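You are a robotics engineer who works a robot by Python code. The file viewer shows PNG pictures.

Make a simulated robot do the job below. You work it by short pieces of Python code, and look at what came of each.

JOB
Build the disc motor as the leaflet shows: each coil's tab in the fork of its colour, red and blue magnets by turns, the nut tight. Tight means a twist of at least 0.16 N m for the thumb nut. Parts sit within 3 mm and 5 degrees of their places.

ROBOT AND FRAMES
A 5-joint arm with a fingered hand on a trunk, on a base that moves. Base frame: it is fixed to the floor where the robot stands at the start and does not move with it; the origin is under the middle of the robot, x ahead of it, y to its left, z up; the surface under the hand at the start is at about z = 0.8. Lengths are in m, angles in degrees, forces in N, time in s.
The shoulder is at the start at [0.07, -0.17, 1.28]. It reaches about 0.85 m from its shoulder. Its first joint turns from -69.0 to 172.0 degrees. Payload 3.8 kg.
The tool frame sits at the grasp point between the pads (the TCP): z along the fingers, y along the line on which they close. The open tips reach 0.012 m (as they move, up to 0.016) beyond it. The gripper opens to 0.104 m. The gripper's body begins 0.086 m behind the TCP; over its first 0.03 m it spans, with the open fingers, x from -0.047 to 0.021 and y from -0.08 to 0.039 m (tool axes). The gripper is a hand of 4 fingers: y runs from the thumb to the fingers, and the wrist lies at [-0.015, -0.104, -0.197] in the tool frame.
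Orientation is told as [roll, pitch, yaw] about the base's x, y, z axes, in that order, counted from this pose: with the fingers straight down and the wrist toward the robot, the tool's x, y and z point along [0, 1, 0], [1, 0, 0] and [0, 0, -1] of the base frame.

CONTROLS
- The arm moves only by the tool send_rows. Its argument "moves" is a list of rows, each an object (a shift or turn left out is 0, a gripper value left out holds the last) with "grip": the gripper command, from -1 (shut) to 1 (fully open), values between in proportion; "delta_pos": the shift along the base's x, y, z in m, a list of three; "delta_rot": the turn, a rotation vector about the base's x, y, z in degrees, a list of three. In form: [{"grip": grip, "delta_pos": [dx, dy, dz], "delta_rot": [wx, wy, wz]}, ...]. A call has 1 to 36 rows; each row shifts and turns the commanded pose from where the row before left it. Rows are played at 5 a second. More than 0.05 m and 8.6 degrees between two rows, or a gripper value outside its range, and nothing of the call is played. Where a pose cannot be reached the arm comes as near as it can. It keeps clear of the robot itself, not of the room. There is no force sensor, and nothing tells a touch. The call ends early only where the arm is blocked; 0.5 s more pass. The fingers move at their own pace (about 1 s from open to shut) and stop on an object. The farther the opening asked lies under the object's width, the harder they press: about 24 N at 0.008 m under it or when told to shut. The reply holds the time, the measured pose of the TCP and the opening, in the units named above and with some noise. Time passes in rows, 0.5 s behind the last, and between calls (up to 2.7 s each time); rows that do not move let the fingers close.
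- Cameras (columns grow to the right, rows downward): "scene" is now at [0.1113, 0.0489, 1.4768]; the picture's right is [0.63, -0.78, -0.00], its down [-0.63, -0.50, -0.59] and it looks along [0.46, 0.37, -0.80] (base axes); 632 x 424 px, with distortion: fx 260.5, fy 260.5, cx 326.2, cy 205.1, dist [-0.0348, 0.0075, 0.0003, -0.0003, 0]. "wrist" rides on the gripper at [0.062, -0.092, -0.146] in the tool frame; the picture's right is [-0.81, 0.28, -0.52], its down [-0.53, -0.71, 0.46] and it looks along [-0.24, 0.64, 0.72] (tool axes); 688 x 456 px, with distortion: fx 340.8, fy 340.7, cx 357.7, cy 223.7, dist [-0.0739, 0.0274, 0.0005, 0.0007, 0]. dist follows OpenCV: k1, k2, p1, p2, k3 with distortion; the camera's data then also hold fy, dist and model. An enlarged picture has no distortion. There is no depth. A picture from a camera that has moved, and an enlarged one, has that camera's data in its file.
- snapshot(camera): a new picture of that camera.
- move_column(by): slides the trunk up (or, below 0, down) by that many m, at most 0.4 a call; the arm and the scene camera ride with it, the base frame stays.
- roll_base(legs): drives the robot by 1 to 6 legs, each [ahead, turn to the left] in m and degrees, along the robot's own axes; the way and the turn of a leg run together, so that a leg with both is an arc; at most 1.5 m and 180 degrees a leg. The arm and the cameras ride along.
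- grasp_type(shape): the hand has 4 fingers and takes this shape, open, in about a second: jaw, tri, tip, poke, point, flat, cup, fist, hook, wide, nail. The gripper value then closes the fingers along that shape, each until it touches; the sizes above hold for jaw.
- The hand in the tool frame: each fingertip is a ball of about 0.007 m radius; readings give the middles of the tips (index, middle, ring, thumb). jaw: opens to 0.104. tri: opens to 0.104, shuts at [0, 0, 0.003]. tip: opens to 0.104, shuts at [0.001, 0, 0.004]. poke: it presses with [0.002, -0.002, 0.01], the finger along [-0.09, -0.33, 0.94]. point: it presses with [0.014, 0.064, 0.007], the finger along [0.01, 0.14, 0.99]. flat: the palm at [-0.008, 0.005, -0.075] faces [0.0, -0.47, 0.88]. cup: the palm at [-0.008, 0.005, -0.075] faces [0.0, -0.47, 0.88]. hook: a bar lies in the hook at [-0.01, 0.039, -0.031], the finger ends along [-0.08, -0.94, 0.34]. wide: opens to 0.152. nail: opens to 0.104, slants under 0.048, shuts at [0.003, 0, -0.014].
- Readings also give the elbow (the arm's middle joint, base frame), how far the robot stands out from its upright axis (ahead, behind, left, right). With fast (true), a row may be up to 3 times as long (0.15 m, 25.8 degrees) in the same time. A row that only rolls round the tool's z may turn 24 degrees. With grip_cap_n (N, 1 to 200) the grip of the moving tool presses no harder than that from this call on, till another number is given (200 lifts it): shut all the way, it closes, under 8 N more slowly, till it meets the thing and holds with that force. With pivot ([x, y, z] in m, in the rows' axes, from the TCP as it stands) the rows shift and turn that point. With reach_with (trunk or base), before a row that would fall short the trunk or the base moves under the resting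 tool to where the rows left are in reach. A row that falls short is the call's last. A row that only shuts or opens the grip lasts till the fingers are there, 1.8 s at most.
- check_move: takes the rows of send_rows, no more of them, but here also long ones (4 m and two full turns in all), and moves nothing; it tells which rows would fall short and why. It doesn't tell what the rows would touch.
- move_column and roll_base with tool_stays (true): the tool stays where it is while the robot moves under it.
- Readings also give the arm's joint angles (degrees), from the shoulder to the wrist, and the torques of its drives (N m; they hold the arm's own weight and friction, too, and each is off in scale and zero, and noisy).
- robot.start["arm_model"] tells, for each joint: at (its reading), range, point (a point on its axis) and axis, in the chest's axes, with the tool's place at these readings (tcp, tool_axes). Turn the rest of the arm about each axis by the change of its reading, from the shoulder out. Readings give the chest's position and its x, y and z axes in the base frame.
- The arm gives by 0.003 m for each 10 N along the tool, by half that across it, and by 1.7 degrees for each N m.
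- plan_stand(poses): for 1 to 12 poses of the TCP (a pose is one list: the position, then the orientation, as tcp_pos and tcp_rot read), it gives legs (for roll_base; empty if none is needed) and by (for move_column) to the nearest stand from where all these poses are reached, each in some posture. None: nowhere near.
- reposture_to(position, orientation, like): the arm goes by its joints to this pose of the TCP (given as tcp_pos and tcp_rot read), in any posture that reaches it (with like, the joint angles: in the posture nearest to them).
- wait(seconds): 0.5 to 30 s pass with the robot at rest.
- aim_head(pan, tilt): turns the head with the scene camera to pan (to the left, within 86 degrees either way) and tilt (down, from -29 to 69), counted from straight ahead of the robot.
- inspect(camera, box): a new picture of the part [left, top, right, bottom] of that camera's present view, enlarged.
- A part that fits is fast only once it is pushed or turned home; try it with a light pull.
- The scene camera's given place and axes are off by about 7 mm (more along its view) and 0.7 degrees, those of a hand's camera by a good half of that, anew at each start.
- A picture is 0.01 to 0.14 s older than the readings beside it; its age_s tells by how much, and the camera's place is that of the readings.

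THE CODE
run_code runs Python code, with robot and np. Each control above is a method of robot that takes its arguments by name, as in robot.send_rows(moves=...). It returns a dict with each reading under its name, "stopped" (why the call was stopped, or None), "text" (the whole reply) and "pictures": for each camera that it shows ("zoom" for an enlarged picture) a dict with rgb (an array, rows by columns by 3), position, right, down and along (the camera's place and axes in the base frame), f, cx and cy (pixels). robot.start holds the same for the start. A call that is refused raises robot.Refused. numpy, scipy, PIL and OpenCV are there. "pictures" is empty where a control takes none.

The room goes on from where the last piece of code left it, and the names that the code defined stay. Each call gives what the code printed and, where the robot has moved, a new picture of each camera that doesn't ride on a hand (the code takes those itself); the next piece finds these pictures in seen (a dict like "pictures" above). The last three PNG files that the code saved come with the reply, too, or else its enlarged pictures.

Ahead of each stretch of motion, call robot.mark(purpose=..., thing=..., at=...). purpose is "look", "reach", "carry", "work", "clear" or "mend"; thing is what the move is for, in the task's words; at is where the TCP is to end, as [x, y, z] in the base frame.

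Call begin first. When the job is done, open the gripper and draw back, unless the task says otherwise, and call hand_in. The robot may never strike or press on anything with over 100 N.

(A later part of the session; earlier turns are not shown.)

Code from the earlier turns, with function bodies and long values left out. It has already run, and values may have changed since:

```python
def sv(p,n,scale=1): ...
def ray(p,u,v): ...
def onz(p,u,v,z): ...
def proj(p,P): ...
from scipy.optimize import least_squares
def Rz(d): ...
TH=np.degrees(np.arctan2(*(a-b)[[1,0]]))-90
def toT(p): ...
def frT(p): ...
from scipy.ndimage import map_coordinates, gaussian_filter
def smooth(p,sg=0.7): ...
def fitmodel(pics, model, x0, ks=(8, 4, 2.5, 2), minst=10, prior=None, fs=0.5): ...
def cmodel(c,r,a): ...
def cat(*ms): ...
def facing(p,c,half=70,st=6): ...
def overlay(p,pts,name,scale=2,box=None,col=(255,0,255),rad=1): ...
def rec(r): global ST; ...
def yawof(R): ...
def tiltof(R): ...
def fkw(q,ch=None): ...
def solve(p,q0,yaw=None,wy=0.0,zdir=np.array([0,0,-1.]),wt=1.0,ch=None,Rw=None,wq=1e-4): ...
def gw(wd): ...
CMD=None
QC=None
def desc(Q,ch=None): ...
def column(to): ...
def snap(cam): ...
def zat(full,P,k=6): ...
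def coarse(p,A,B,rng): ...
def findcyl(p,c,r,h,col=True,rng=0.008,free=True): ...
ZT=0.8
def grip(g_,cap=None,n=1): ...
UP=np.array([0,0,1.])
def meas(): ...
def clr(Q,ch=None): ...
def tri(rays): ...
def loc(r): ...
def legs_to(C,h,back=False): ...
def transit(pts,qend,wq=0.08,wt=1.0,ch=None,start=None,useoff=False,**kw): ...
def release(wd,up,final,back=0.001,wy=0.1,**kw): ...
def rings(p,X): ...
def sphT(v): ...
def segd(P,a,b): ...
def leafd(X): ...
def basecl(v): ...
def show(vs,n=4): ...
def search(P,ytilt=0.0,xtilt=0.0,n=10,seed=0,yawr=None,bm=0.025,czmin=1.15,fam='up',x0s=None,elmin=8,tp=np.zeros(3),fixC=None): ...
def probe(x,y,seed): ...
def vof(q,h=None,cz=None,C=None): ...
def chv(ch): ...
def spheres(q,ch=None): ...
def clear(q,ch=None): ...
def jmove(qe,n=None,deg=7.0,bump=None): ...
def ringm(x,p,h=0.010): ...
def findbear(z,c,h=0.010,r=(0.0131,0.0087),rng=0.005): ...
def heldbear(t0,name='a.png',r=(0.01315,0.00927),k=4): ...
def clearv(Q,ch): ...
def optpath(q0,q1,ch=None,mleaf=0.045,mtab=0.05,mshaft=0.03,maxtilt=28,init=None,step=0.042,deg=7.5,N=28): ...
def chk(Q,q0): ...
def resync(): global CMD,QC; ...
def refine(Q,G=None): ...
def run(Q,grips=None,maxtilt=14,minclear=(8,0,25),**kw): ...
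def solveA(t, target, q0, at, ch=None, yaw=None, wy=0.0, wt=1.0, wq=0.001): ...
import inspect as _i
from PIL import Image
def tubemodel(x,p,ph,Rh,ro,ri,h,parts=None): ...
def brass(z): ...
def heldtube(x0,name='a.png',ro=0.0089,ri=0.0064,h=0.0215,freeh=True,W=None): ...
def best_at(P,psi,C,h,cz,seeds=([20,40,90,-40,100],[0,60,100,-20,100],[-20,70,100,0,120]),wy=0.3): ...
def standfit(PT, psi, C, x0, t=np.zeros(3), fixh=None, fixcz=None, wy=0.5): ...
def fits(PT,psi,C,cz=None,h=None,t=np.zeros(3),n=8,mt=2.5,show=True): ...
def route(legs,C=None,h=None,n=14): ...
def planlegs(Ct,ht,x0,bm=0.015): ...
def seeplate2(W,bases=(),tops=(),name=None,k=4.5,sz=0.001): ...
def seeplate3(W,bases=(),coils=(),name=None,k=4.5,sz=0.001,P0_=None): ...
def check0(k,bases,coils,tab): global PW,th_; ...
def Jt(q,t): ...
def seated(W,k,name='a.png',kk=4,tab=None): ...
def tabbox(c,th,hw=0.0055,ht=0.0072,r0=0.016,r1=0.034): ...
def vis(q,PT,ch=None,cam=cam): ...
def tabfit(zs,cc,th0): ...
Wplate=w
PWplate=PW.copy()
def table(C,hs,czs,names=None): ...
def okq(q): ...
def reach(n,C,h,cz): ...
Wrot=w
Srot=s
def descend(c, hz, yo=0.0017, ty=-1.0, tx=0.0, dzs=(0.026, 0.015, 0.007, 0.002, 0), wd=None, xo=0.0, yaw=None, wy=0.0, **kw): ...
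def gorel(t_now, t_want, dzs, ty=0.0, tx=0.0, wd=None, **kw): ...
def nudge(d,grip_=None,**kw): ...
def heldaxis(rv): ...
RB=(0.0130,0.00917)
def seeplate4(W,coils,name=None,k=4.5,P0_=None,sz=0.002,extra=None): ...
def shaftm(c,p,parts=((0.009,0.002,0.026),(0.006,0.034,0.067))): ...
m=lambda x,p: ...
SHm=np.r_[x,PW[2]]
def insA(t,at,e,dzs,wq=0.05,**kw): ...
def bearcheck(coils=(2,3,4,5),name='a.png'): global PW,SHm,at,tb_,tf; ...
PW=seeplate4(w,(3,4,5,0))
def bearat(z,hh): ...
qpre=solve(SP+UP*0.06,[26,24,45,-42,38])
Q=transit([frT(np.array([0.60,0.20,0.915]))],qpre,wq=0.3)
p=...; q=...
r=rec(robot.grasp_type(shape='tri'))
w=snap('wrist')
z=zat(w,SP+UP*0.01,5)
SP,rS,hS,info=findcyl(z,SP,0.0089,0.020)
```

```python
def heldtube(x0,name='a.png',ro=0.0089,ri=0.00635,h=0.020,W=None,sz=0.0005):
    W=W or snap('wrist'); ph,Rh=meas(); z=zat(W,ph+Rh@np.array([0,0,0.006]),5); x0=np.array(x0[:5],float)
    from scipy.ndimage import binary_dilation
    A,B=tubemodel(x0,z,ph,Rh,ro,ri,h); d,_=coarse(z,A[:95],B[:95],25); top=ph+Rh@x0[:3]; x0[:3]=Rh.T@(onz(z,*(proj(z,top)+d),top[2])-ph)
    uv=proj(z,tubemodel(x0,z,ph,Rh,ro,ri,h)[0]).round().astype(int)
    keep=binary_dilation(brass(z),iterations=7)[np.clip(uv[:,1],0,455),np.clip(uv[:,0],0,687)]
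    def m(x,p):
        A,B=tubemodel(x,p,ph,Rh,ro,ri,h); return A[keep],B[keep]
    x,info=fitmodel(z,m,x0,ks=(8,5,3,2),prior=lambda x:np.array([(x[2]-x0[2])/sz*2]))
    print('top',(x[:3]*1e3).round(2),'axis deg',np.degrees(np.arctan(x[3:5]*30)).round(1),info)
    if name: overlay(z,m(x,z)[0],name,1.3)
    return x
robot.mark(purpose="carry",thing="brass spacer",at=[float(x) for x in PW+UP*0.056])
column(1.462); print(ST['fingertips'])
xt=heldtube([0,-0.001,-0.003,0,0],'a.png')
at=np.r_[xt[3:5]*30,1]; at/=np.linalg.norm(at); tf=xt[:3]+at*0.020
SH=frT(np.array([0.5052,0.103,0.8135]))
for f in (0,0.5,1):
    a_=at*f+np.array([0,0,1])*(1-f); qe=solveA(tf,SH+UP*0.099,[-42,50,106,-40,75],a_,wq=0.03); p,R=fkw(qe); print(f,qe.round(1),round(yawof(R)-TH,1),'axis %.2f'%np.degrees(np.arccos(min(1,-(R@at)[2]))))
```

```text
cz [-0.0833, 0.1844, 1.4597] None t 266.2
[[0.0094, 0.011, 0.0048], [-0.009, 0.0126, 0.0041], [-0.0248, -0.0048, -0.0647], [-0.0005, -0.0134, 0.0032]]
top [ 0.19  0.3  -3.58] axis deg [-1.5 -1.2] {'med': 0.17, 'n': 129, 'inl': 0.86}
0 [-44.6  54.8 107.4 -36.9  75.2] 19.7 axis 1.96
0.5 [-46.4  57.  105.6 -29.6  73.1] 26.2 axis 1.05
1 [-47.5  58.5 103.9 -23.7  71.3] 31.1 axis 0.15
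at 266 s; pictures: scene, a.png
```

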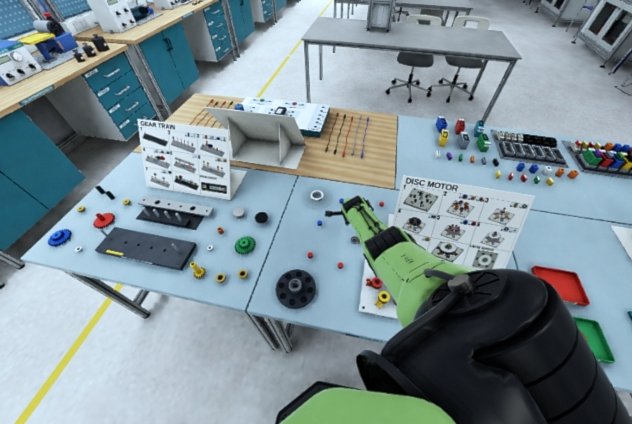

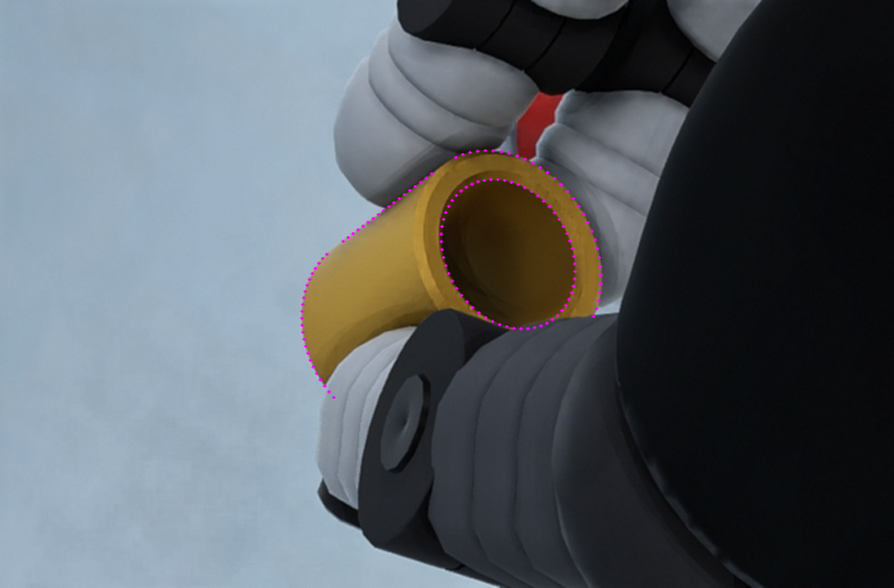

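```python
a_=at*0.5+np.array([0,0,.5]); qe=solveA(tf,SH+UP*0.099,[-45,55,106,-32,74],a_,wq=0.03)
Q=transit([frT(np.array([0.66,0.25,0.905])),frT(np.array([0.56,0.16,0.94]))],qe,wq=0.3)
for q in Q:
    p,R=fkw(q); print(q.round(0),toT(p).round(3),round(yawof(R)-TH),round(tiltof(R),1),clr([q]))
assert np.abs(np.diff(np.vstack([QC,Q]),axis=0)).max()<20
run(Q,minclear=(30,0,20))
def seeshaft(w,coils,name=None,hi=True):
    global PW,SHm
    PW=seeplate4(w,coils)
    z=zat(w,PW+UP*0.045,4)
    def m(x,p):
        c=np.r_[x[:2],PW[2]]; ms=[cmodel(c+UP*x[2],r,facing(p,c,120,6)) for r in RB]
        if hi: ms.append(shaftm(c,p,((0.006,0.046,0.066),)))
        return cat(*ms)
    x,info=fitmodel(z,m,[*PW[:2],0.038],ks=(10,5,3),prior=lambda x:np.array([(x[2]-0.038)/0.00002])); SHm=np.r_[x[:2],PW[2]]; print('shaft',toT(SHm).round(4),info)
    if name: overlay(z,m(x,z)[0],name,1.3)
w=snap('wrist'); seeshaft(w,(3,4,5),'b.png')
xt=heldtube(xt,'a.png',W=w); at=np.r_[xt[3:5]*30,1]; at/=np.linalg.norm(at); tf=xt[:3]+at*0.020
ph,Rh=meas(); print('foot - plate',(toT(ph+Rh@tf-PW)*1e3).round(2),'foot - shaft',(toT(ph+Rh@tf-SHm)*1e3).round(2),'axis',np.degrees(toT(Rh@at))[:2].round(1))
```

```text
[ 28.  24.  34. -33.  36.] [0.72  0.288 0.861] 5 0.4 [107. 202.  78.]
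[ 22.  24.  46. -40.  39.] [0.708 0.28  0.87 ] 4 0.5 [101. 197.  87.]
[ 13.  26.  61. -46.  43.] [0.687 0.267 0.885] 4 1.2 [ 95. 184. 101.]
[  5.  28.  74. -51.  47.] [0.662 0.25  0.901] 4 2.4 [ 83. 160. 116.]
[ -3.  31.  84. -53.  51.] [0.638 0.23  0.913] 4 3.7 [ 73. 135. 126.]
[-11.  34.  92. -52.  56.] [0.614 0.208 0.921] 6 5.0 [ 73. 110. 134.]
[-19.  39.  98. -49.  60.] [0.589 0.186 0.93 ] 10 6.1 [ 83.  84. 142.]
[-28.  44. 103. -43.  64.] [0.565 0.164 0.936] 15 6.5 [100.  54. 147.]
[-36.  50. 105. -36.  68.] [0.541 0.14  0.936] 21 5.3 [116.  27. 148.]
[-42.  54. 105. -32.  70.] [0.521 0.12  0.932] 25 2.9 [129.  17. 146.]
[-45.  56. 106. -30.  71.] [0.509 0.107 0.93 ] 27 1.2 [136.  23. 145.]
[-47.  57. 105. -29.  73.] [0.505 0.103 0.929] 27 0.9 [138.  27. 145.]
t=269.2 T [0.504  0.103  0.9287] yaw 26.8 tilt 1.03 err mm [-0.84 -0.02 -0.27] deg [ 0.11  0.09 -0.23] w 0.0088 q [-46.5  57.1 105.3 -28.8  72.7] cz 1.4596 tq [-0.66  8.63  2.82  0.35  0.04] stopped None
plate [0.5048 0.102  0.8139] {'med': 0.82, 'n': 187, 'inl': 0.64}
shaft [0.5046 0.1016 0.8139] {'med': 0.22, 'n': 110, 'inl': 0.96}
top [-0.02  0.91 -3.83] axis deg [-0.7 -2.2] {'med': 0.18, 'n': 128, 'inl': 0.91}
foot - plate [-0.47  1.21 98.57] foot - shaft [-0.3   1.56 98.57] axis [-1.5 -0.6]
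at 269 s; pictures: scene, b.png, a.png
```

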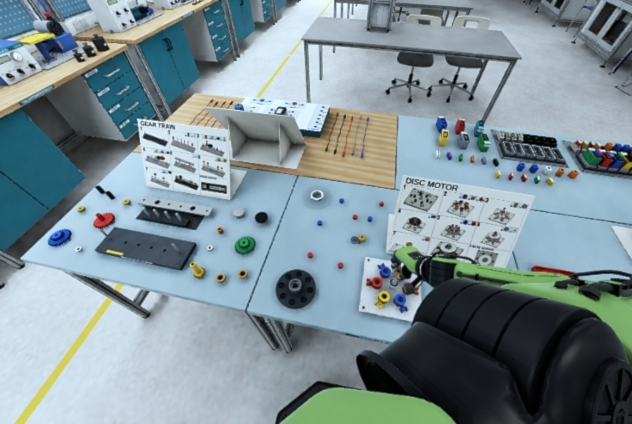

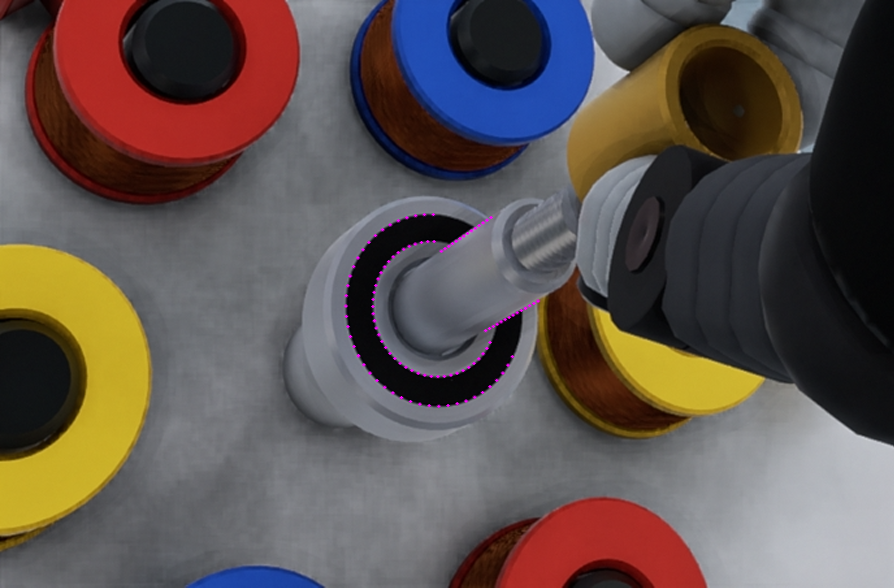

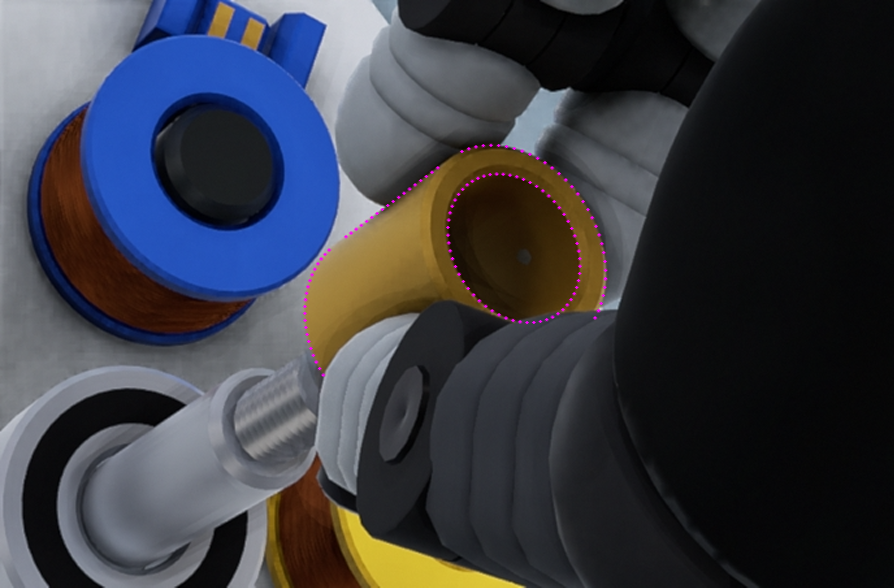

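```python
robot.mark(purpose="work",thing="brass spacer",at=[float(x) for x in PW+UP*0.055])
e=ph+Rh@tf-(PW+SHm)/2
a_=at*0.6+np.array([0,0,.4]); a_/=np.linalg.norm(a_)
Q=insA(tf,a_,e,[0.096,0.091,0.085,0.079,0.074],wq=0.1)
run(Q,minclear=(30,-30,20))
def tubecheck(coils=(3,4,5),name='a.png'):
    global xt,at,tf
    w=snap('wrist'); seeshaft(w,coils,None,hi=False)
    xt=heldtube(xt,name,W=w); at=np.r_[xt[3:5]*30,1]; at/=np.linalg.norm(at); tf=xt[:3]+at*0.020
    ph,Rh=meas(); print('foot - plate',(toT(ph+Rh@tf-PW)*1e3).round(2),'foot - shaft',(toT(ph+Rh@tf-SHm)*1e3).round(2),'axis',np.degrees(toT(Rh@at))[:2].round(1)); return ph+Rh@tf-(PW+SHm)/2
e=tubecheck()
```

```text
0.096 [-46.7  57.2 104.2 -26.1  70.3] yaw 29.7 axis 0.34
   0.091 [-45.7  55.5 103.4 -26.   69. ] yaw 29.1 axis 0.04
   0.085 [-44.4  53.3 102.6 -27.1  68.1] yaw 27.2 axis 0.08
   0.079 [-43.1  51.3 101.9 -28.2  67.4] yaw 25.3 axis 0.07
   0.074 [-42.1  49.8 101.1 -28.9  66.7] yaw 23.9 axis 0.04
t=270.7 T [0.5035 0.1012 0.905 ] yaw 23.7 tilt 1.41 err mm [-1.54 -0.56  0.55] deg [ 0.15  0.15 -0.27] w 0.0088 q [-42.2  49.9 101.1 -28.8  67.2] cz 1.4596 tq [-0.36  8.79  3.04  0.49  0.05] stopped None
plate [0.5044 0.1021 0.8139] {'med': 0.74, 'n': 186, 'inl': 0.65}
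shaft [0.5042 0.1017 0.8139] {'med': 0.15, 'n': 83, 'inl': 1.0}
top [ 0.    0.87 -3.91] axis deg [-0.7 -2.2] {'med': 0.24, 'n': 122, 'inl': 0.86}
foot - plate [-0.54 -0.79 74.95] foot - shaft [-0.32 -0.37 74.95] axis [-0.9 -0.5]
at 271 s; pictures: scene, a.png
```

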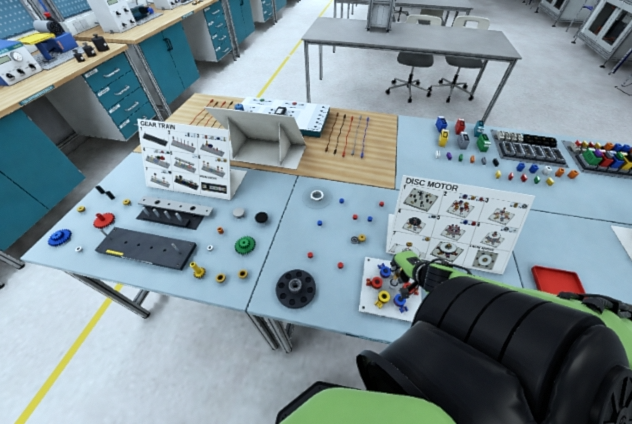

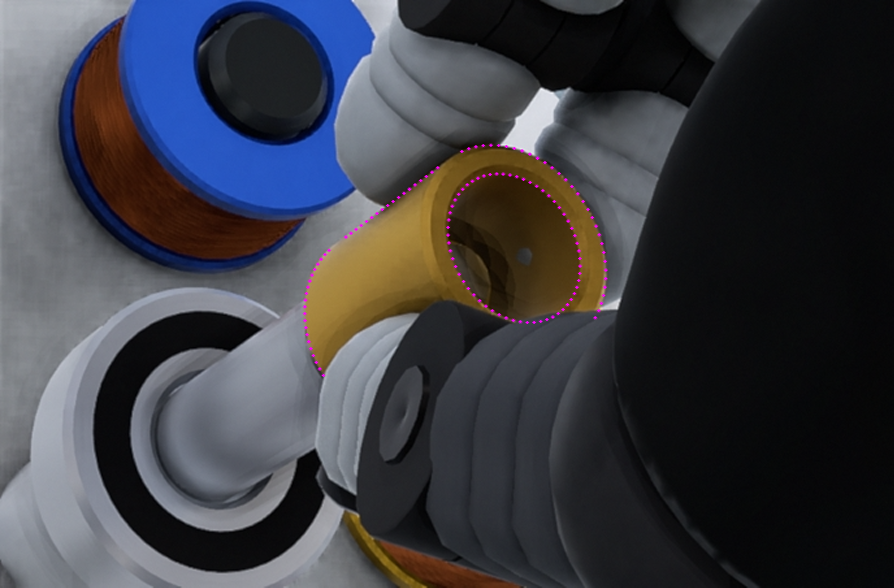

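```python
e[:2]*=0.7
Q=insA(tf,a_,e,[0.072,0.069,0.066,0.061,0.054],wq=0.1)
run(Q,minclear=(30,-40,20)); e=tubecheck(name=None)
assert e[2]<0.0565
e[:2]*=0.3
Q=insA(tf,a_,e,[0.049,0.043,0.039,0.0365],wq=0.1)
run(Q,minclear=(30,-40,20)); print(ST['fingertips']); e=tubecheck()
```

```text
0.072 [-41.4  48.8 100.7 -29.4  66.4] yaw 23.1 axis 0.03
   0.069 [-40.8  48.  100.2 -29.6  65.9] yaw 22.5 axis 0.01
   0.066 [-40.3  47.3  99.6 -29.7  65.4] yaw 22.0 axis 0.01
   0.061 [-39.5  46.1  98.7 -29.6  64.6] yaw 21.4 axis 0.02
   0.054 [-38.4  44.6  97.2 -29.3  63.4] yaw 20.8 axis 0.04
t=272.0 T [0.5037 0.1029 0.8839] yaw 20.9 tilt 1.46 err mm [-1.71  0.96  0.47] deg [0.22 0.05 0.14] w 0.0093 q [-38.4  44.6  97.4 -29.2  63.5] cz 1.4596 tq [-0.12  8.38  3.58  0.72  0.11] stopped None
plate [0.5048 0.1022 0.8137] {'med': 1.15, 'n': 187, 'inl': 0.42}
shaft [0.5046 0.1019 0.8137] {'med': 0.12, 'n': 69, 'inl': 0.91}
top [-0.42  0.27 -3.98] axis deg [-0.5 -1.5] {'med': 0.26, 'n': 105, 'inl': 0.81}
foot - plate [-0.9   0.33 54.21] foot - shaft [-0.72  0.61 54.21] axis [-0.2  0.1]
   0.049 [-37.6  43.5  96.1 -29.   62.5] yaw 20.4 axis 0.04
   0.043 [-36.7  42.4  94.8 -28.5  61.5] yaw 20.1 axis 0.04
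   0.039 [-36.1  41.6  93.9 -28.1  60.8] yaw 19.9 axis 0.03
   0.0365 [-35.8  41.2  93.3 -27.8  60.3] yaw 19.9 axis 0.02
t=273.3 T [0.5055 0.1027 0.8685] yaw 20.0 tilt 1.66 err mm [ 0.36 -1.15  1.28] deg [ 0.38 -0.04  0.14] w 0.0098 q [-35.9  41.5  93.5 -27.6  60.7] cz 1.4608 tq [-0.99  8.58  2.84  0.23  0.04] stopped None
[[0.0089, 0.0109, 0.0037], [-0.0091, 0.0112, 0.0028], [-0.0243, -0.0042, -0.0653], [0.0006, -0.0133, 0.0024]]
plate [0.5058 0.1019 0.8143] {'med': 1.12, 'n': 186, 'inl': 0.45}
shaft [0.5056 0.1017 0.8143] {'med': 0.18, 'n': 45, 'inl': 0.8}
top [-0.62  0.5  -4.05] axis deg [-0.5 -2.5] {'med': 0.61, 'n': 84, 'inl': 0.74}
foot - plate [-0.11  0.19 38.23] foot - shaft [ 0.1   0.48 38.23] axis [-1.  -0.1]
at 273 s; pictures: scene, a.png
```

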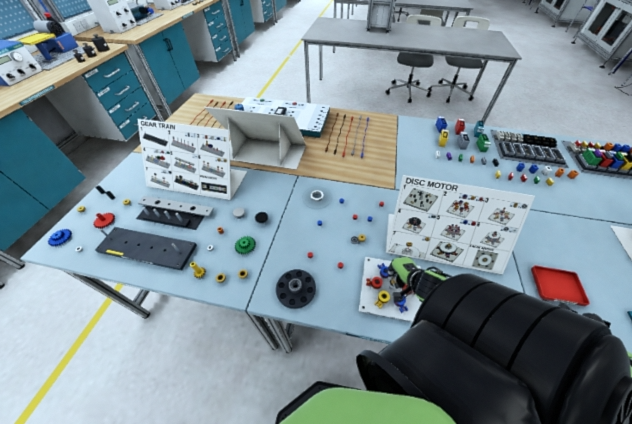

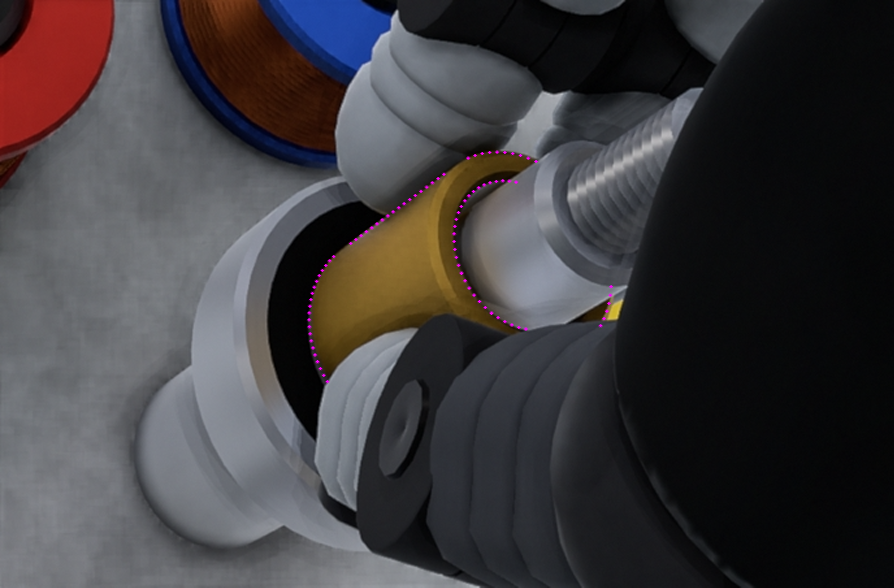

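```python
robot.mark(purpose="clear",thing="brass spacer",at=[float(x) for x in np.array(ST['tcp_pos'])+UP*0.055])
grip(gw(0.034))
p=CMD[0].copy(); Q=[];q=QC
for dz in (0.007,0.02,0.038,0.052,0.059):
    q=solve(p+UP*dz,q,wq=0.1); Q.append(q)
run(Q,[gw(v) for v in (0.034,0.036,0.042,0.05,0.056)],minclear=(30,-40,20))
w=snap('wrist'); PW=seeplate4(w,(3,4,5)); z=zat(w,PW+UP*0.05,4); sv(z,'b.png',1.2)
# rotor from the two earlier full pictures
def cropz(p,P,half,k=3):
    uv=proj(p,P); return uv
print(Wrot.keys())
R0=frT(np.array([0.43,0.43,ZT]))
for nm,p_,uv in [('w',Wrot,(278,115)),('s',Srot,(292,276))]:
    print(nm,proj(p_,R0+UP*0.035))
r1=ray(Wrot,278,115); r2=ray(Srot,293,277); print(toT(tri([r1,r2])) if not isinstance(tri([r1,r2]),tuple) else tri([r1,r2]))
```

```text
t=274.7 T [0.5056 0.1028 0.8662] yaw 19.9 tilt 1.61 err mm [ 0.44 -1.05 -1.03] deg [ 0.37  0.02 -0.01] w 0.0331 q [-35.8  41.3  93.2 -27.5  60.6] cz 1.4592 tq [-0.27  8.78  3.36  0.52  0.03] stopped None
tips [[0.0091, 0.024, 0.0037], [-0.0093, 0.0239, 0.0035], [-0.0005, -0.0253, 0.0028]]
t=276.0 T [0.5044 0.1009 0.9253] yaw 18.9 tilt 0.22 err mm [-0.81 -2.85 -0.8 ] deg [-0.14  0.15 -0.23] w 0.0537 q [-43.9  53.7 106.6 -37.   74.7] cz 1.4592 tq [-0.24  8.51  3.22  0.29  0.06] stopped None
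plate [0.5044 0.1011 0.8142] {'med': 0.82, 'n': 188, 'inl': 0.63}
dict_keys(['position', 'right', 'down', 'along', 'f', 'cx', 'cy', 'fy', 'dist', 'model', 'age_s', 'rgb', 'raw', 'cam', 'pose'])
w [263.28865057 103.97175747]
s [290.55922255 281.30960884]
(array([0.23062451, 0.57832007, 0.8212325 ]), np.float64(0.0017819759026891768))
at 276 s; pictures: scene, b.png
```

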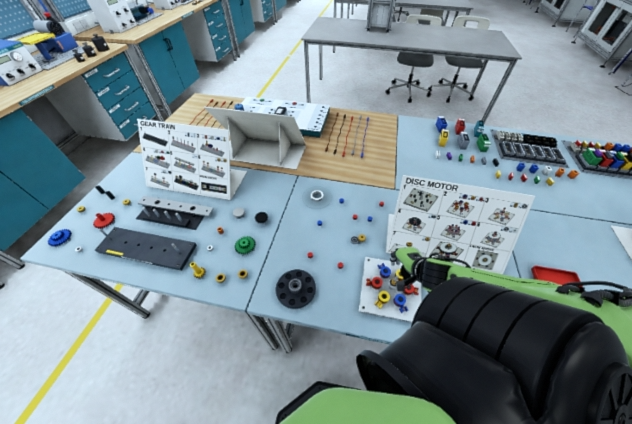

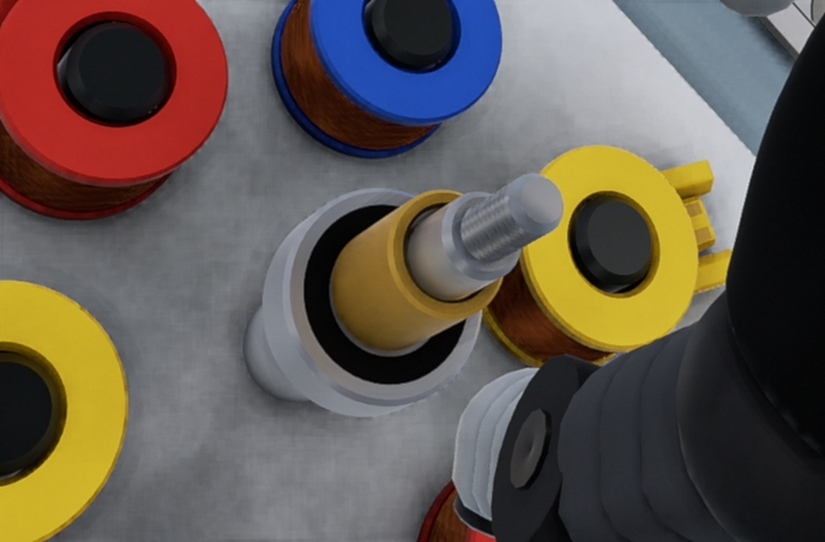

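```python
print(toT(onz(Srot,293,277,0.835)),toT(onz(Wrot,278,115,0.835)))
RC=frT(np.array([0.441,0.425,ZT]))
robot.mark(purpose="reach",thing="rotor",at=[float(x) for x in RC+UP*0.028])
qpre=solve(RC+UP*0.08,[-2,0,90,-50,0]); print(qpre.round(1), solve(RC+UP*0.028,qpre).round(1))
Q=transit([frT(np.array([0.475,0.25,0.925]))],qpre,wq=0.3)
for q in Q:
    p,R=fkw(q); print(q.round(0),toT(p).round(3),round(yawof(R)-TH),round(tiltof(R),1),clr([q]))
assert np.abs(np.diff(np.vstack([QC,Q]),axis=0)).max()<20
run(Q,[gw(0.056+0.008*min(1,i/4)) for i in range(len(Q))],minclear=(30,0,20))
w=snap('wrist'); Image.fromarray(w['rgb']).save('w.png')
z=zat(w,RC+UP*0.02,2.4); sv(z,'a.png',1.5)
```

```text
[0.44569289 0.42650105 0.835     ] [0.43658666 0.41981512 0.835     ]
Traceback (most recent call last):
  File "code174", line 4, in <module>
    qpre=solve(RC+UP*0.08,[-2,0,90,-50,0]); print(qpre.round(1), solve(RC+UP*0.028,qpre).round(1))
  File "code19", line 22, in solve
    r=least_squares(fun,np.clip(q,lo+1e-3,hi-1e-3),jac=jac,bounds=(lo,hi),max_nfev=200,xtol=1e-7,ftol=1e-9)
  File "code19", line 19, in fun
    def fun(q): return F(q[None])[0]
                       ~^^^^^^^^^
  File "code19", line 12, in F
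    t,R,_=fkv(Q); t=t@Rc.T+Pc; R=Rc@R
                                 ~~^~
ValueError: matmul: Input operand 1 has a mismatch in its core dimension 0, with gufunc signature (n?,k),(k,m?)->(n?,m?) (size 1 is different from 3)
at 276 s; pictures: none, as the robot has not moved
```

```python
print(robot.start['arm_model'])
import types
def gl(f): 
    out=set()
    def rec_(c):
        out.update(c.co_names)
        for k in c.co_consts:
            if isinstance(k,types.CodeType): rec_(k)
    rec_(f.__code__); return out
used={}
for n,f in list(globals().items()):
    if isinstance(f,types.FunctionType) and f.__globals__ is globals():
        for g_ in gl(f):
            if g_ in globals() and not callable(globals()[g_]) and not isinstance(globals()[g_],types.ModuleType): used.setdefault(g_,[]).append(n)
print({k:v[:3] for k,v in used.items()})
```

```text
{'at': [56.22, -0.26, 0.0, 95.19, 0.0, -114.4, 0.1], 'range': [[-66.0, 170.0], [-23.0, 147.0], [0.0, 0.0], [2.0, 144.0], [0.0, 0.0], [-115.0, 115.0], [-172.0, 172.0]], 'point': [[0.0699, -0.1003, 0.0001], [0.0699, -0.1694, 0.0001], [0.1546, -0.169, -0.0565], [0.3686, -0.1679, -0.164], [0.438, -0.1678, -0.0986], [0.5303, -0.1679, 0.0707], [0.5634, -0.1676, 0.0268]], 'axis': [[0.0, -1.0, 0.0001], [-0.5559, -0.0001, -0.8312], [0.0, 0.0, 0.0], [0.0038, -1.0, -0.0024], [0.0, 0.0, 0.0], [0.0038, -1.0, -0.0024], [0.6019, 0.0042, -0.7985]], 'slides': [False, False, False, False, False, False, False], 'tcp': [0.6347, -0.1519, -0.1265], 'tool_axes': [[-0.0024, 1.0, 0.0034], [1.0, 0.0024, 0.0001], [0.0001, 0.0034, -1.0]]}
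{'robot': ['zoom', 'cm', 'base'], 'Q0': ['fk', 'fkv', 'upright'], 'R0': ['fk', 'fkv', 'upright'], 'T0': ['fk', 'fkv'], 'PT': ['fk', 'fkv'], 'AX': ['fk', 'fkv', 'upright'], 'RD': ['rpy2R', 'R2rpy'], 'r_': ['ik_down', 'ik6', 'm'], 'RNG': ['ik_down', 'ik6', 'newton_down'], 'x': ['ik_down', 'ik6', 'fitmodel'], 'TH': ['toT', 'frT', 'platem'], 'PW': ['m', 'pegw', 'seeplate'], 'LOG': ['rec', 'meas', 'snap'], 'ST': ['rec', 'chest', 'qnow'], '_yU': ['sols_down'], '_QU': ['sols_down'], 'tree': ['sols_down'], 'JI': ['qnow', 'status'], '_MC': ['meas'], 'CMD': ['resync', 'plan', 'mkrows'], 'QC': ['resync', 'plan', 'mkrows'], 'CAL': ['corr', 'BA'], 'SZ': ['zat'], 'REF': ['leafmatch'], 'KP': ['leafmatch'], 'OBS': ['addobs', 'BA'], 'items': ['addleaf', 'observe'], 'OBJ': ['observe', 'BA'], 'FIX': ['addtip', 'BA'], 'LPL': ['BA', 'onleaf'], 'KRAY': ['BA'], 'LU': ['BA'], 'PN': ['BA'], 'FREEZ': ['BA'], 'ZT': ['BA', 'ringm', 'findbear'], 'LV': ['BA'], 'LO': ['BA', 'onleaf'], 'LN0': ['BA', 'onleaf'], 'PLA': ['peg', 'pegw', 'seeplate'], 'PLC': ['peg'], 'UP': ['shaftm', 'heldcoil', 'facets'], 'DC': ['heldcoil', 'seatcheck', 'seeplate3'], 'TABH': ['heldcoil'], 'MT': ['frommount', 'campose'], 'MR': ['frommount', 'campose'], 'th_': ['coilcheck', 'check0'], 'S0c': ['onleaf'], 'n_': ['onleaf'], 'RAD': ['spheres', 'leafd', 'search'], 'Pc': ['loc', 'probe'], 'Rc': ['loc', 'probe'], 'W': ['campose'], 'LB': ['seesleaf', 'leafd', 'clearv'], 'LT': ['seesleaf', 'leafd', 'clearv'], 'LY': ['seesleaf', 'leafd', 'clearv'], 'HM': ['vismap'], 'FS': ['sphT'], 'US': ['sphT'], 'HS': ['sphT'], 'GB': ['leafd'], 'GT': ['leafd'], 'COLP': ['basecl'], 'AA': ['ringm', 'heldbear'], 'T_': ['table', 'reach'], 'tb_': ['bearcheck'], 'tf': ['bearcheck', 'tubecheck'], 'SHm': ['bearcheck', 'seeshaft', 'tubecheck'], 'at': ['bearcheck',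 'tubecheck'], 'RB': ['bearcheck', 'bearat', 'seeshaft'], 'xt': ['tubecheck']}
at 276 s; pictures: none, as the robot has not moved
```

```python
R0=np.array(robot.start['arm_model']['tool_axes']).T; U_,_,V_=np.linalg.svd(R0); R0=U_@V_
p,R=fkw(QC); print(np.abs(p-CMD[0]).max(),np.abs(R-CMD[1]).max())
assert np.abs(R-CMD[1]).max()<2e-3
ROT=frT(np.array([0.441,0.423,ZT]))
robot.mark(purpose="reach",thing="rotor",at=[float(x) for x in ROT+UP*0.028])
qpre=solve(ROT+UP*0.08,[-2,0,90,-50,0]); print(qpre.round(1), solve(ROT+UP*0.028,qpre).round(1))
Q=transit([frT(np.array([0.475,0.25,0.925]))],qpre,wq=0.3)
for q in Q:
    p,R=fkw(q); print(q.round(0),toT(p).round(3),round(yawof(R)-TH),round(tiltof(R),1),clr([q]))
assert np.abs(np.diff(np.vstack([QC,Q]),axis=0)).max()<20
run(Q,[gw(0.056+0.008*min(1,i/4)) for i in range(len(Q))],minclear=(30,0,20))
w=snap('wrist'); Image.fromarray(w['rgb']).save('w.png')
z=zat(w,ROT+UP*0.02,2.4); sv(z,'a.png',1.5)
```

```text
0.0 0.0
[ -4.    1.7  91.6 -50.7   2.9] [ -1.8   1.5  78.6 -39.8   2.5]
[-43.  53. 107. -37.  73.] [0.504 0.109 0.926] 19 0.3 [138.  23. 142.]
[-41.  50. 108. -39.  69.] [0.501 0.126 0.926] 20 1.1 [142.  28. 141.]
[-37.  44. 110. -43.  63.] [0.495 0.153 0.926] 20 1.9 [148.  46. 141.]
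[-32.  38. 111. -47.  56.] [0.488 0.185 0.925] 21 2.3 [161.  75. 140.]
[-28.  32. 111. -50.  48.] [0.482 0.218 0.925] 22 2.3 [177. 105. 140.]
[-24.  26. 111. -52.  41.] [0.475 0.25  0.923] 24 2.0 [197. 134. 137.]
[-20.  21. 109. -53.  33.] [0.469 0.281 0.917] 27 1.7 [219. 157. 132.]
[-16.  16. 106. -53.  26.] [0.463 0.312 0.909] 31 1.3 [243. 181. 124.]
[-13.  11. 103. -53.  19.] [0.457 0.344 0.901] 34 0.9 [269. 207. 116.]
[ -9.   7.  99. -52.  12.] [0.45  0.375 0.893] 38 0.6 [297. 230. 108.]
[ -6.   4.  95. -52.   7.] [0.445 0.402 0.886] 42 0.3 [321. 252. 102.]
[ -5.   2.  92. -51.   4.] [0.442 0.418 0.881] 44 0.1 [333. 264.  97.]
[ -4.   2.  92. -51.   3.] [0.441 0.423 0.88 ] 44 0.0 [338. 268.  96.]
t=279.1 T [0.4401 0.4197 0.8804] yaw 44.4 tilt 0.16 err mm [-0.86 -3.49  0.36] deg [ 0.05 -0.15 -0.02] w 0.0642 q [ -4.1   1.9  91.5 -50.2   2.9] cz 1.4592 tq [5.57 0.32 6.36 0.74 0.13] stopped None
at 279 s; pictures: scene, w.png, a.png
```

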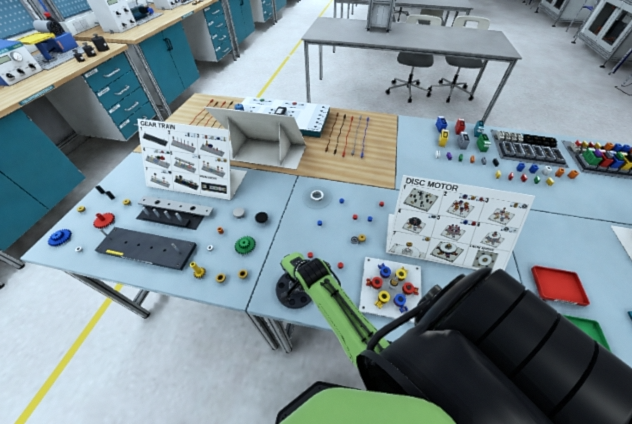

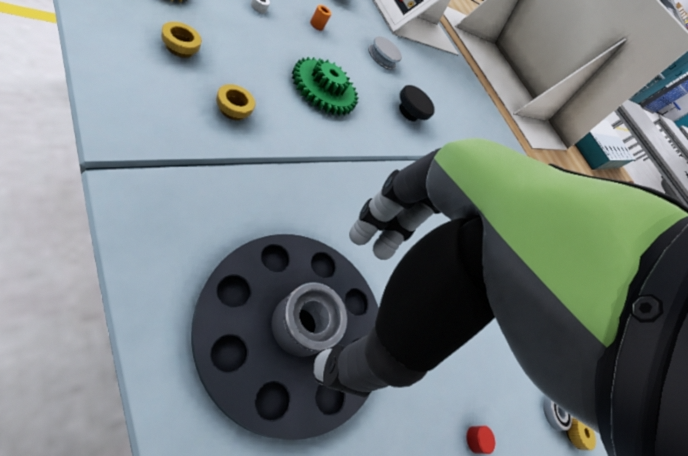

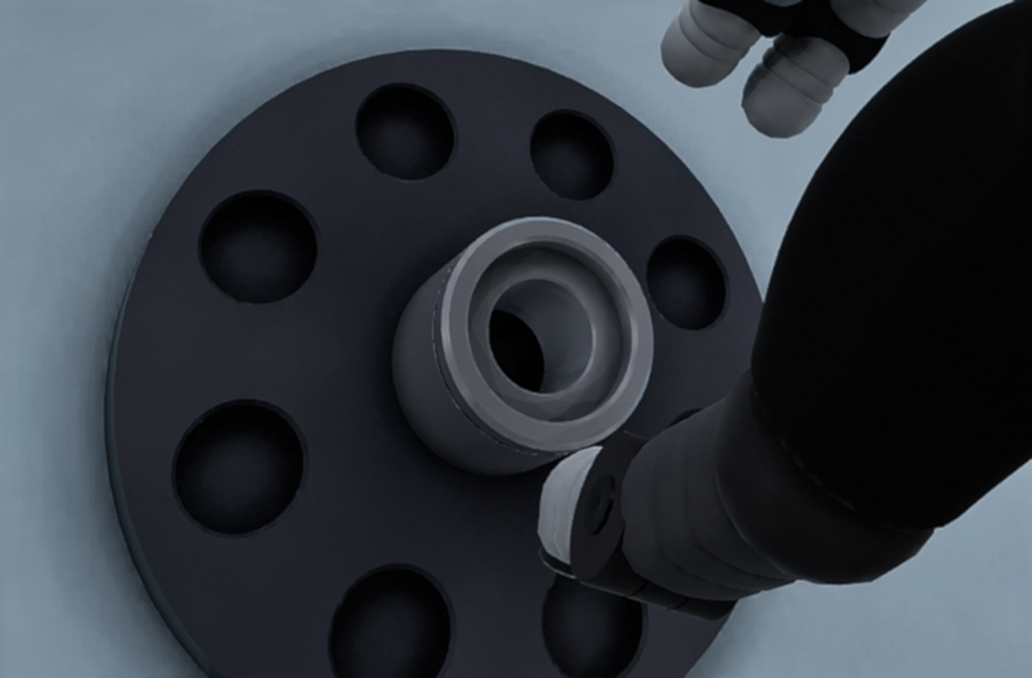

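```python
def rotm(c,p,g,ph0,pockets=range(8),hub=True,disc=True):
    Rd,hd,rh,hh,Rp,rp=g; ms=[]
    if disc: ms+=[cmodel(c+UP*hd,Rd,facing(p,c,80,4)+180),cmodel(c+UP*0.0007,Rd,facing(p,c,60,4))]
    if hub: ms+=[cmodel(c+UP*(hh-0.001),rh,facing(p,c,80,6)+180),cmodel(c+UP*hd,rh,facing(p,c,75,6))]
    for k in pockets: ms.append(cmodel(c+Rz(TH+ph0+45*k)@[Rp,0,hd],rp,np.arange(0,360,15.)))
    return cat(*ms)
pk_uv=[(275,257),(322,265),(356,301),(234,290),(229,352),(272,400)]
for hd in (0.010,0.012):
    P_=np.array([toT(onz(w,u,v,ZT+hd)) for u,v in pk_uv]); A_=np.c_[2*P_[:,:2],np.ones(6)]; s_=np.linalg.lstsq(A_,(P_[:,:2]**2).sum(1),rcond=None)[0]; c_=s_[:2]; print(hd,c_.round(4),np.sqrt(s_[2]+c_@c_).round(4),(np.degrees(np.arctan2(*(P_[:,:2]-c_).T[::-1]))%45).round(1))
ph0=float(np.mean(np.degrees(np.arctan2(*(P_[:,:2]-c_).T[::-1]))%45)); cw=frT(np.r_[c_,ZT])
def bright(p,g=0.55):
    q=dict(p); q['rgb']=(255*(p['rgb']/255.)**g).astype(np.uint8); q.pop('sm',None); return q
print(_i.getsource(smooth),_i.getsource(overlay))
g0=[0.070,0.012,0.0225,0.036,0.052,0.011]
z1=zat(w,cw+UP*0.012,2.05); overlay(bright(z1),rotm(cw,z1,g0,ph0)[0],'a.png',1.5)
overlay(bright(Wrot),rotm(cw,Wrot,g0,ph0)[0],'b.png',4,box=(150,50,370,240))
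```

```text
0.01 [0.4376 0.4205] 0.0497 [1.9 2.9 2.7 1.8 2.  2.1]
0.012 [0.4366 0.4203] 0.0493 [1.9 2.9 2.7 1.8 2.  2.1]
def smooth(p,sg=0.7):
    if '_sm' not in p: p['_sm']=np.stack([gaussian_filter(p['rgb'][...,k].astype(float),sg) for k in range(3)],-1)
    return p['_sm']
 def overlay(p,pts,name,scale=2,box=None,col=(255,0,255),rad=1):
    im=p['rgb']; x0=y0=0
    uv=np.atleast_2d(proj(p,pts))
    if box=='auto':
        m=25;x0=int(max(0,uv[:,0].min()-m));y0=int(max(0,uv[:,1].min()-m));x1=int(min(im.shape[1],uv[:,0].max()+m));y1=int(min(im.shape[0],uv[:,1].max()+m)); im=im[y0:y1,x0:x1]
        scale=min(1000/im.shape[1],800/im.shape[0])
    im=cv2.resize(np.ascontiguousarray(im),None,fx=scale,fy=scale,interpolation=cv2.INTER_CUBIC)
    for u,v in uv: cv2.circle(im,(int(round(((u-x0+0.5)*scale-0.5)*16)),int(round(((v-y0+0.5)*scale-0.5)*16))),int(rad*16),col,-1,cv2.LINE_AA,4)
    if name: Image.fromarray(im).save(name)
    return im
at 279 s; pictures: a.png
```

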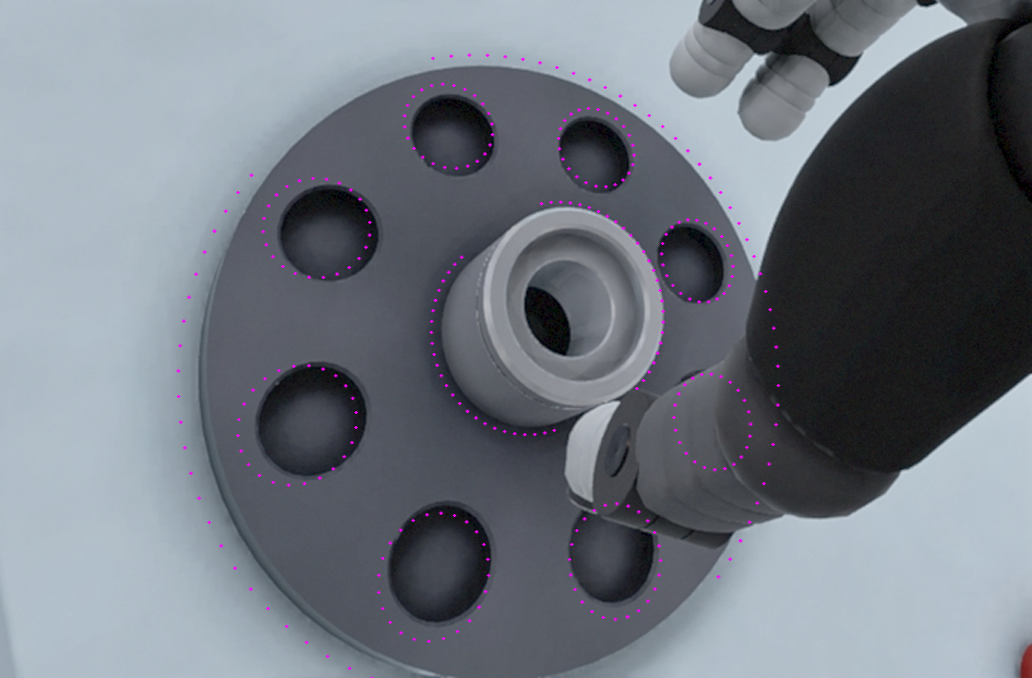

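```python
def bright(p,g=0.55):
    q=dict(p); q['rgb']=(255*(p['rgb']/255.)**g).astype(np.uint8); q.pop('_sm',None); return q
b1=bright(z1); b2=bright(Wrot); b1['i']=0; b2['i']=1
def pkv(p,c,ph0,hid): return [k for k in range(8) if k not in hid]
def m(x,p):
    c=np.r_[x[0:2] if p['i']==0 else x[2:4],ZT]
    return rotm(c,p,x[4:10],x[10]*1000,pockets=(0,1,2,3,4,5) if p['i']==0 else (2,3,4,5,6,7))
for k in range(8): print(k,proj(b1,cw+Rz(TH+ph0+45*k)@[0.05,0,0.012]).round(0),proj(b2,cw+Rz(TH+ph0+45*k)@[0.05,0,0.012]).round(0))
x0=np.r_[cw[:2],cw[:2],0.0665,0.011,0.021,0.036,0.0495,0.0100,ph0/1000]
x,info=fitmodel([b1,b2],m,x0,ks=(6,4,3,2),minst=5); print(toT(np.r_[x[:2],0]).round(4),toT(np.r_[x[2:4],0]).round(4),(x[4:]*1e3).round(2),info)
overlay(b1,m(x,b1)[0],'a.png',1.5); overlay(b2,m(x,b2)[0],'b.png',box='auto')
```

```text
0 [461. 175.] [318. 128.]
1 [396. 102.] [283.  97.]
2 [301.  88.] [237.  85.]
3 [217. 154.] [200. 103.]
4 [206. 279.] [201. 146.]
5 [292. 376.] [246. 186.]
6 [408. 367.] [300. 191.]
7 [470. 278.] [326. 166.]
[0.4383 0.4203 0.    ] [0.439  0.4214 0.    ] [68.16  9.01 20.71 36.41 50.05 10.37  2.3 ] {'med': 0.2, 'n': 523, 'inl': 0.92}
at 279 s; pictures: a.png, b.png
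```

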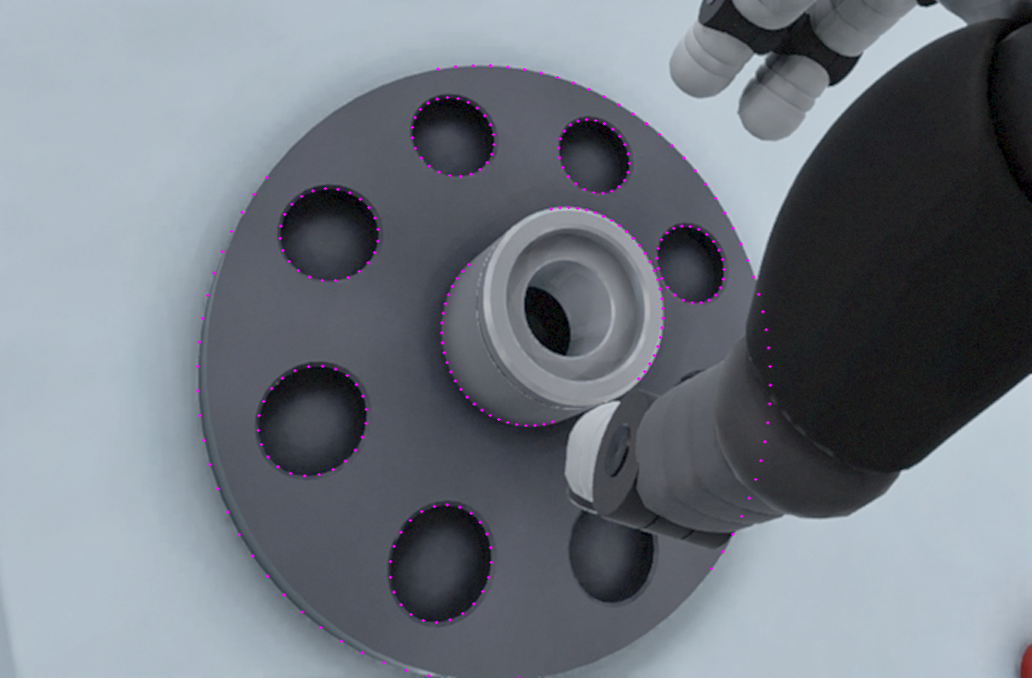

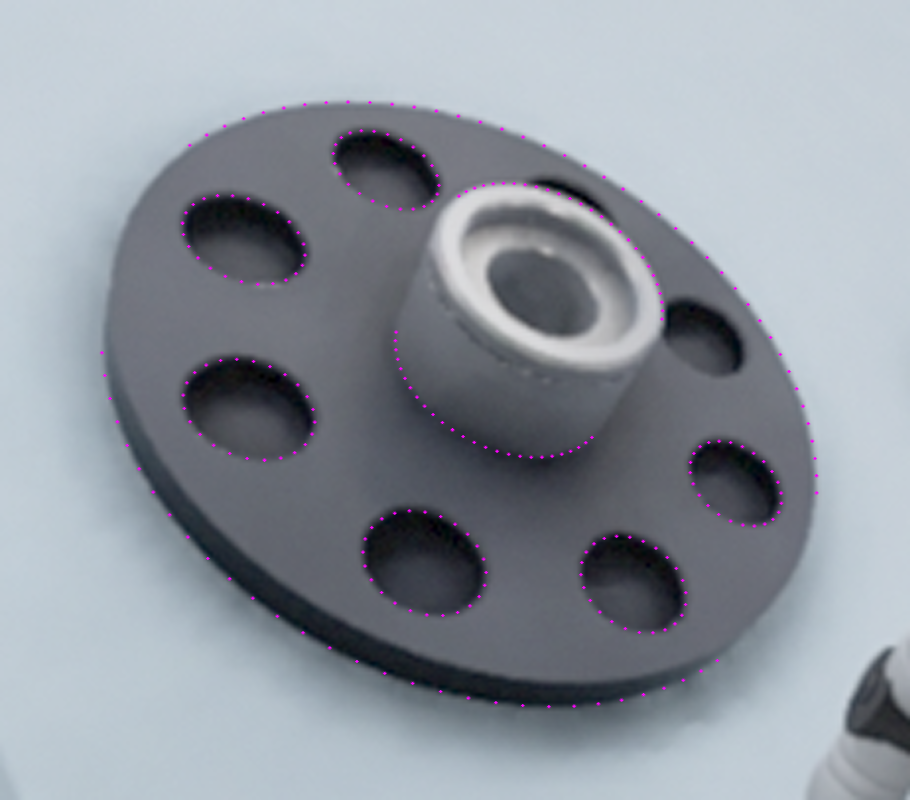

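```python
GR=list(x[4:10]); PH0=x[10]*1000; ROT=np.r_[x[:2],ZT]
def blob(p,P,rad=0.0032):
    uv=proj(p,P); H_,W_=p['rgb'].shape[:2]
    rp=rad*p['f']/((P-p['position'])@p['along'])
    if not(12<uv[0]<W_-12 and 12<uv[1]<H_-12): return None
    g_=p['rgb'].astype(float).mean(2); Y,X=np.mgrid[:H_,:W_]
    gs=gaussian_filter(g_,rp/3); mk=np.hypot(X-uv[0],Y-uv[1])<2.5*rp; i=np.argmin(np.where(mk,gs,999)); u,v=i%W_,i//W_
    ringv=np.median(g_[(np.hypot(X-u,Y-v)>2.6*rp)&(np.hypot(X-u,Y-v)<3.2*rp)])
    if ringv<110 or gs[v,u]>70: return None
    for it in range(3):
        mk=np.hypot(X-u,Y-v)<1.3*rp; lo=g_[mk].min(); wt=np.clip(lo+45-g_,0,25)*mk; u,v=(wt*X).sum()/wt.sum(),(wt*Y).sum()/wt.sum()
    return np.array([u,v])
SG=np.array([[1,1],[1,-1],[-1,-1],[-1,1]])
uvs=[blob(Wplate,PWplate+Rz(TH)@np.r_[0.087*s,0.002]) for s in SG]; print(uvs)
f=lambda x:np.concatenate([proj(Wplate,PWplate+np.r_[x[3:5],0]+Rz(TH+x[2]*1000)@np.r_[x[0]*s,x[1]])-uv for s,uv in zip(SG,uvs)])
r=least_squares(f,[0.087,0.002,0,0,0],x_scale=1e-3); print((r.x*1e3).round(2),r.fun.round(2))
descend(ROT,0.0285,yo=0.0012,ty=0.0,dzs=(0.042,0.028,0.015,0.006,0.001,0),wd=0.058)
grip(-1,cap=22)
w=snap('wrist'); Image.fromarray(bright(w)['rgb']).save('w.png')
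```

```text
[array([153.19019712, 131.98028769]), array([360.73099415, 186.58674464]), array([386.1097561 , 388.73463415]), array([ 84.51586278, 409.65153469])]
[   3.04  209.95    0.41 -111.07   20.43] [-0.06  0.16  0.08  0.04  0.12 -0.09 -0.09 -0.07]
t=280.6 T [0.4397 0.4233 0.8273] yaw 44.4 tilt 0.24 err mm [-0.13 -1.38 -0.98] deg [ 0.22  0.11 -0.39] w 0.0582 q [ -1.7   1.4  78.1 -39.3   2.7] cz 1.4592 tq [6.76 1.36 5.49 0.75 0.04] stopped None
t=282.3 T [0.4396 0.4229 0.8271] yaw 44.4 tilt 0.24 err mm [-0.26 -1.7  -1.15] deg [ 0.23  0.09 -0.39] w 0.0333 q [ -1.8   1.4  78.2 -39.3   2.6] cz 1.4592 tq [6.44 1.05 6.14 0.84 0.12] stopped None
tips [[0.009, 0.0223, 0.0043], [-0.0083, 0.0225, 0.0045], [-0.0006, -0.0272, 0.0034]]
at 282 s; pictures: scene, w.png
```

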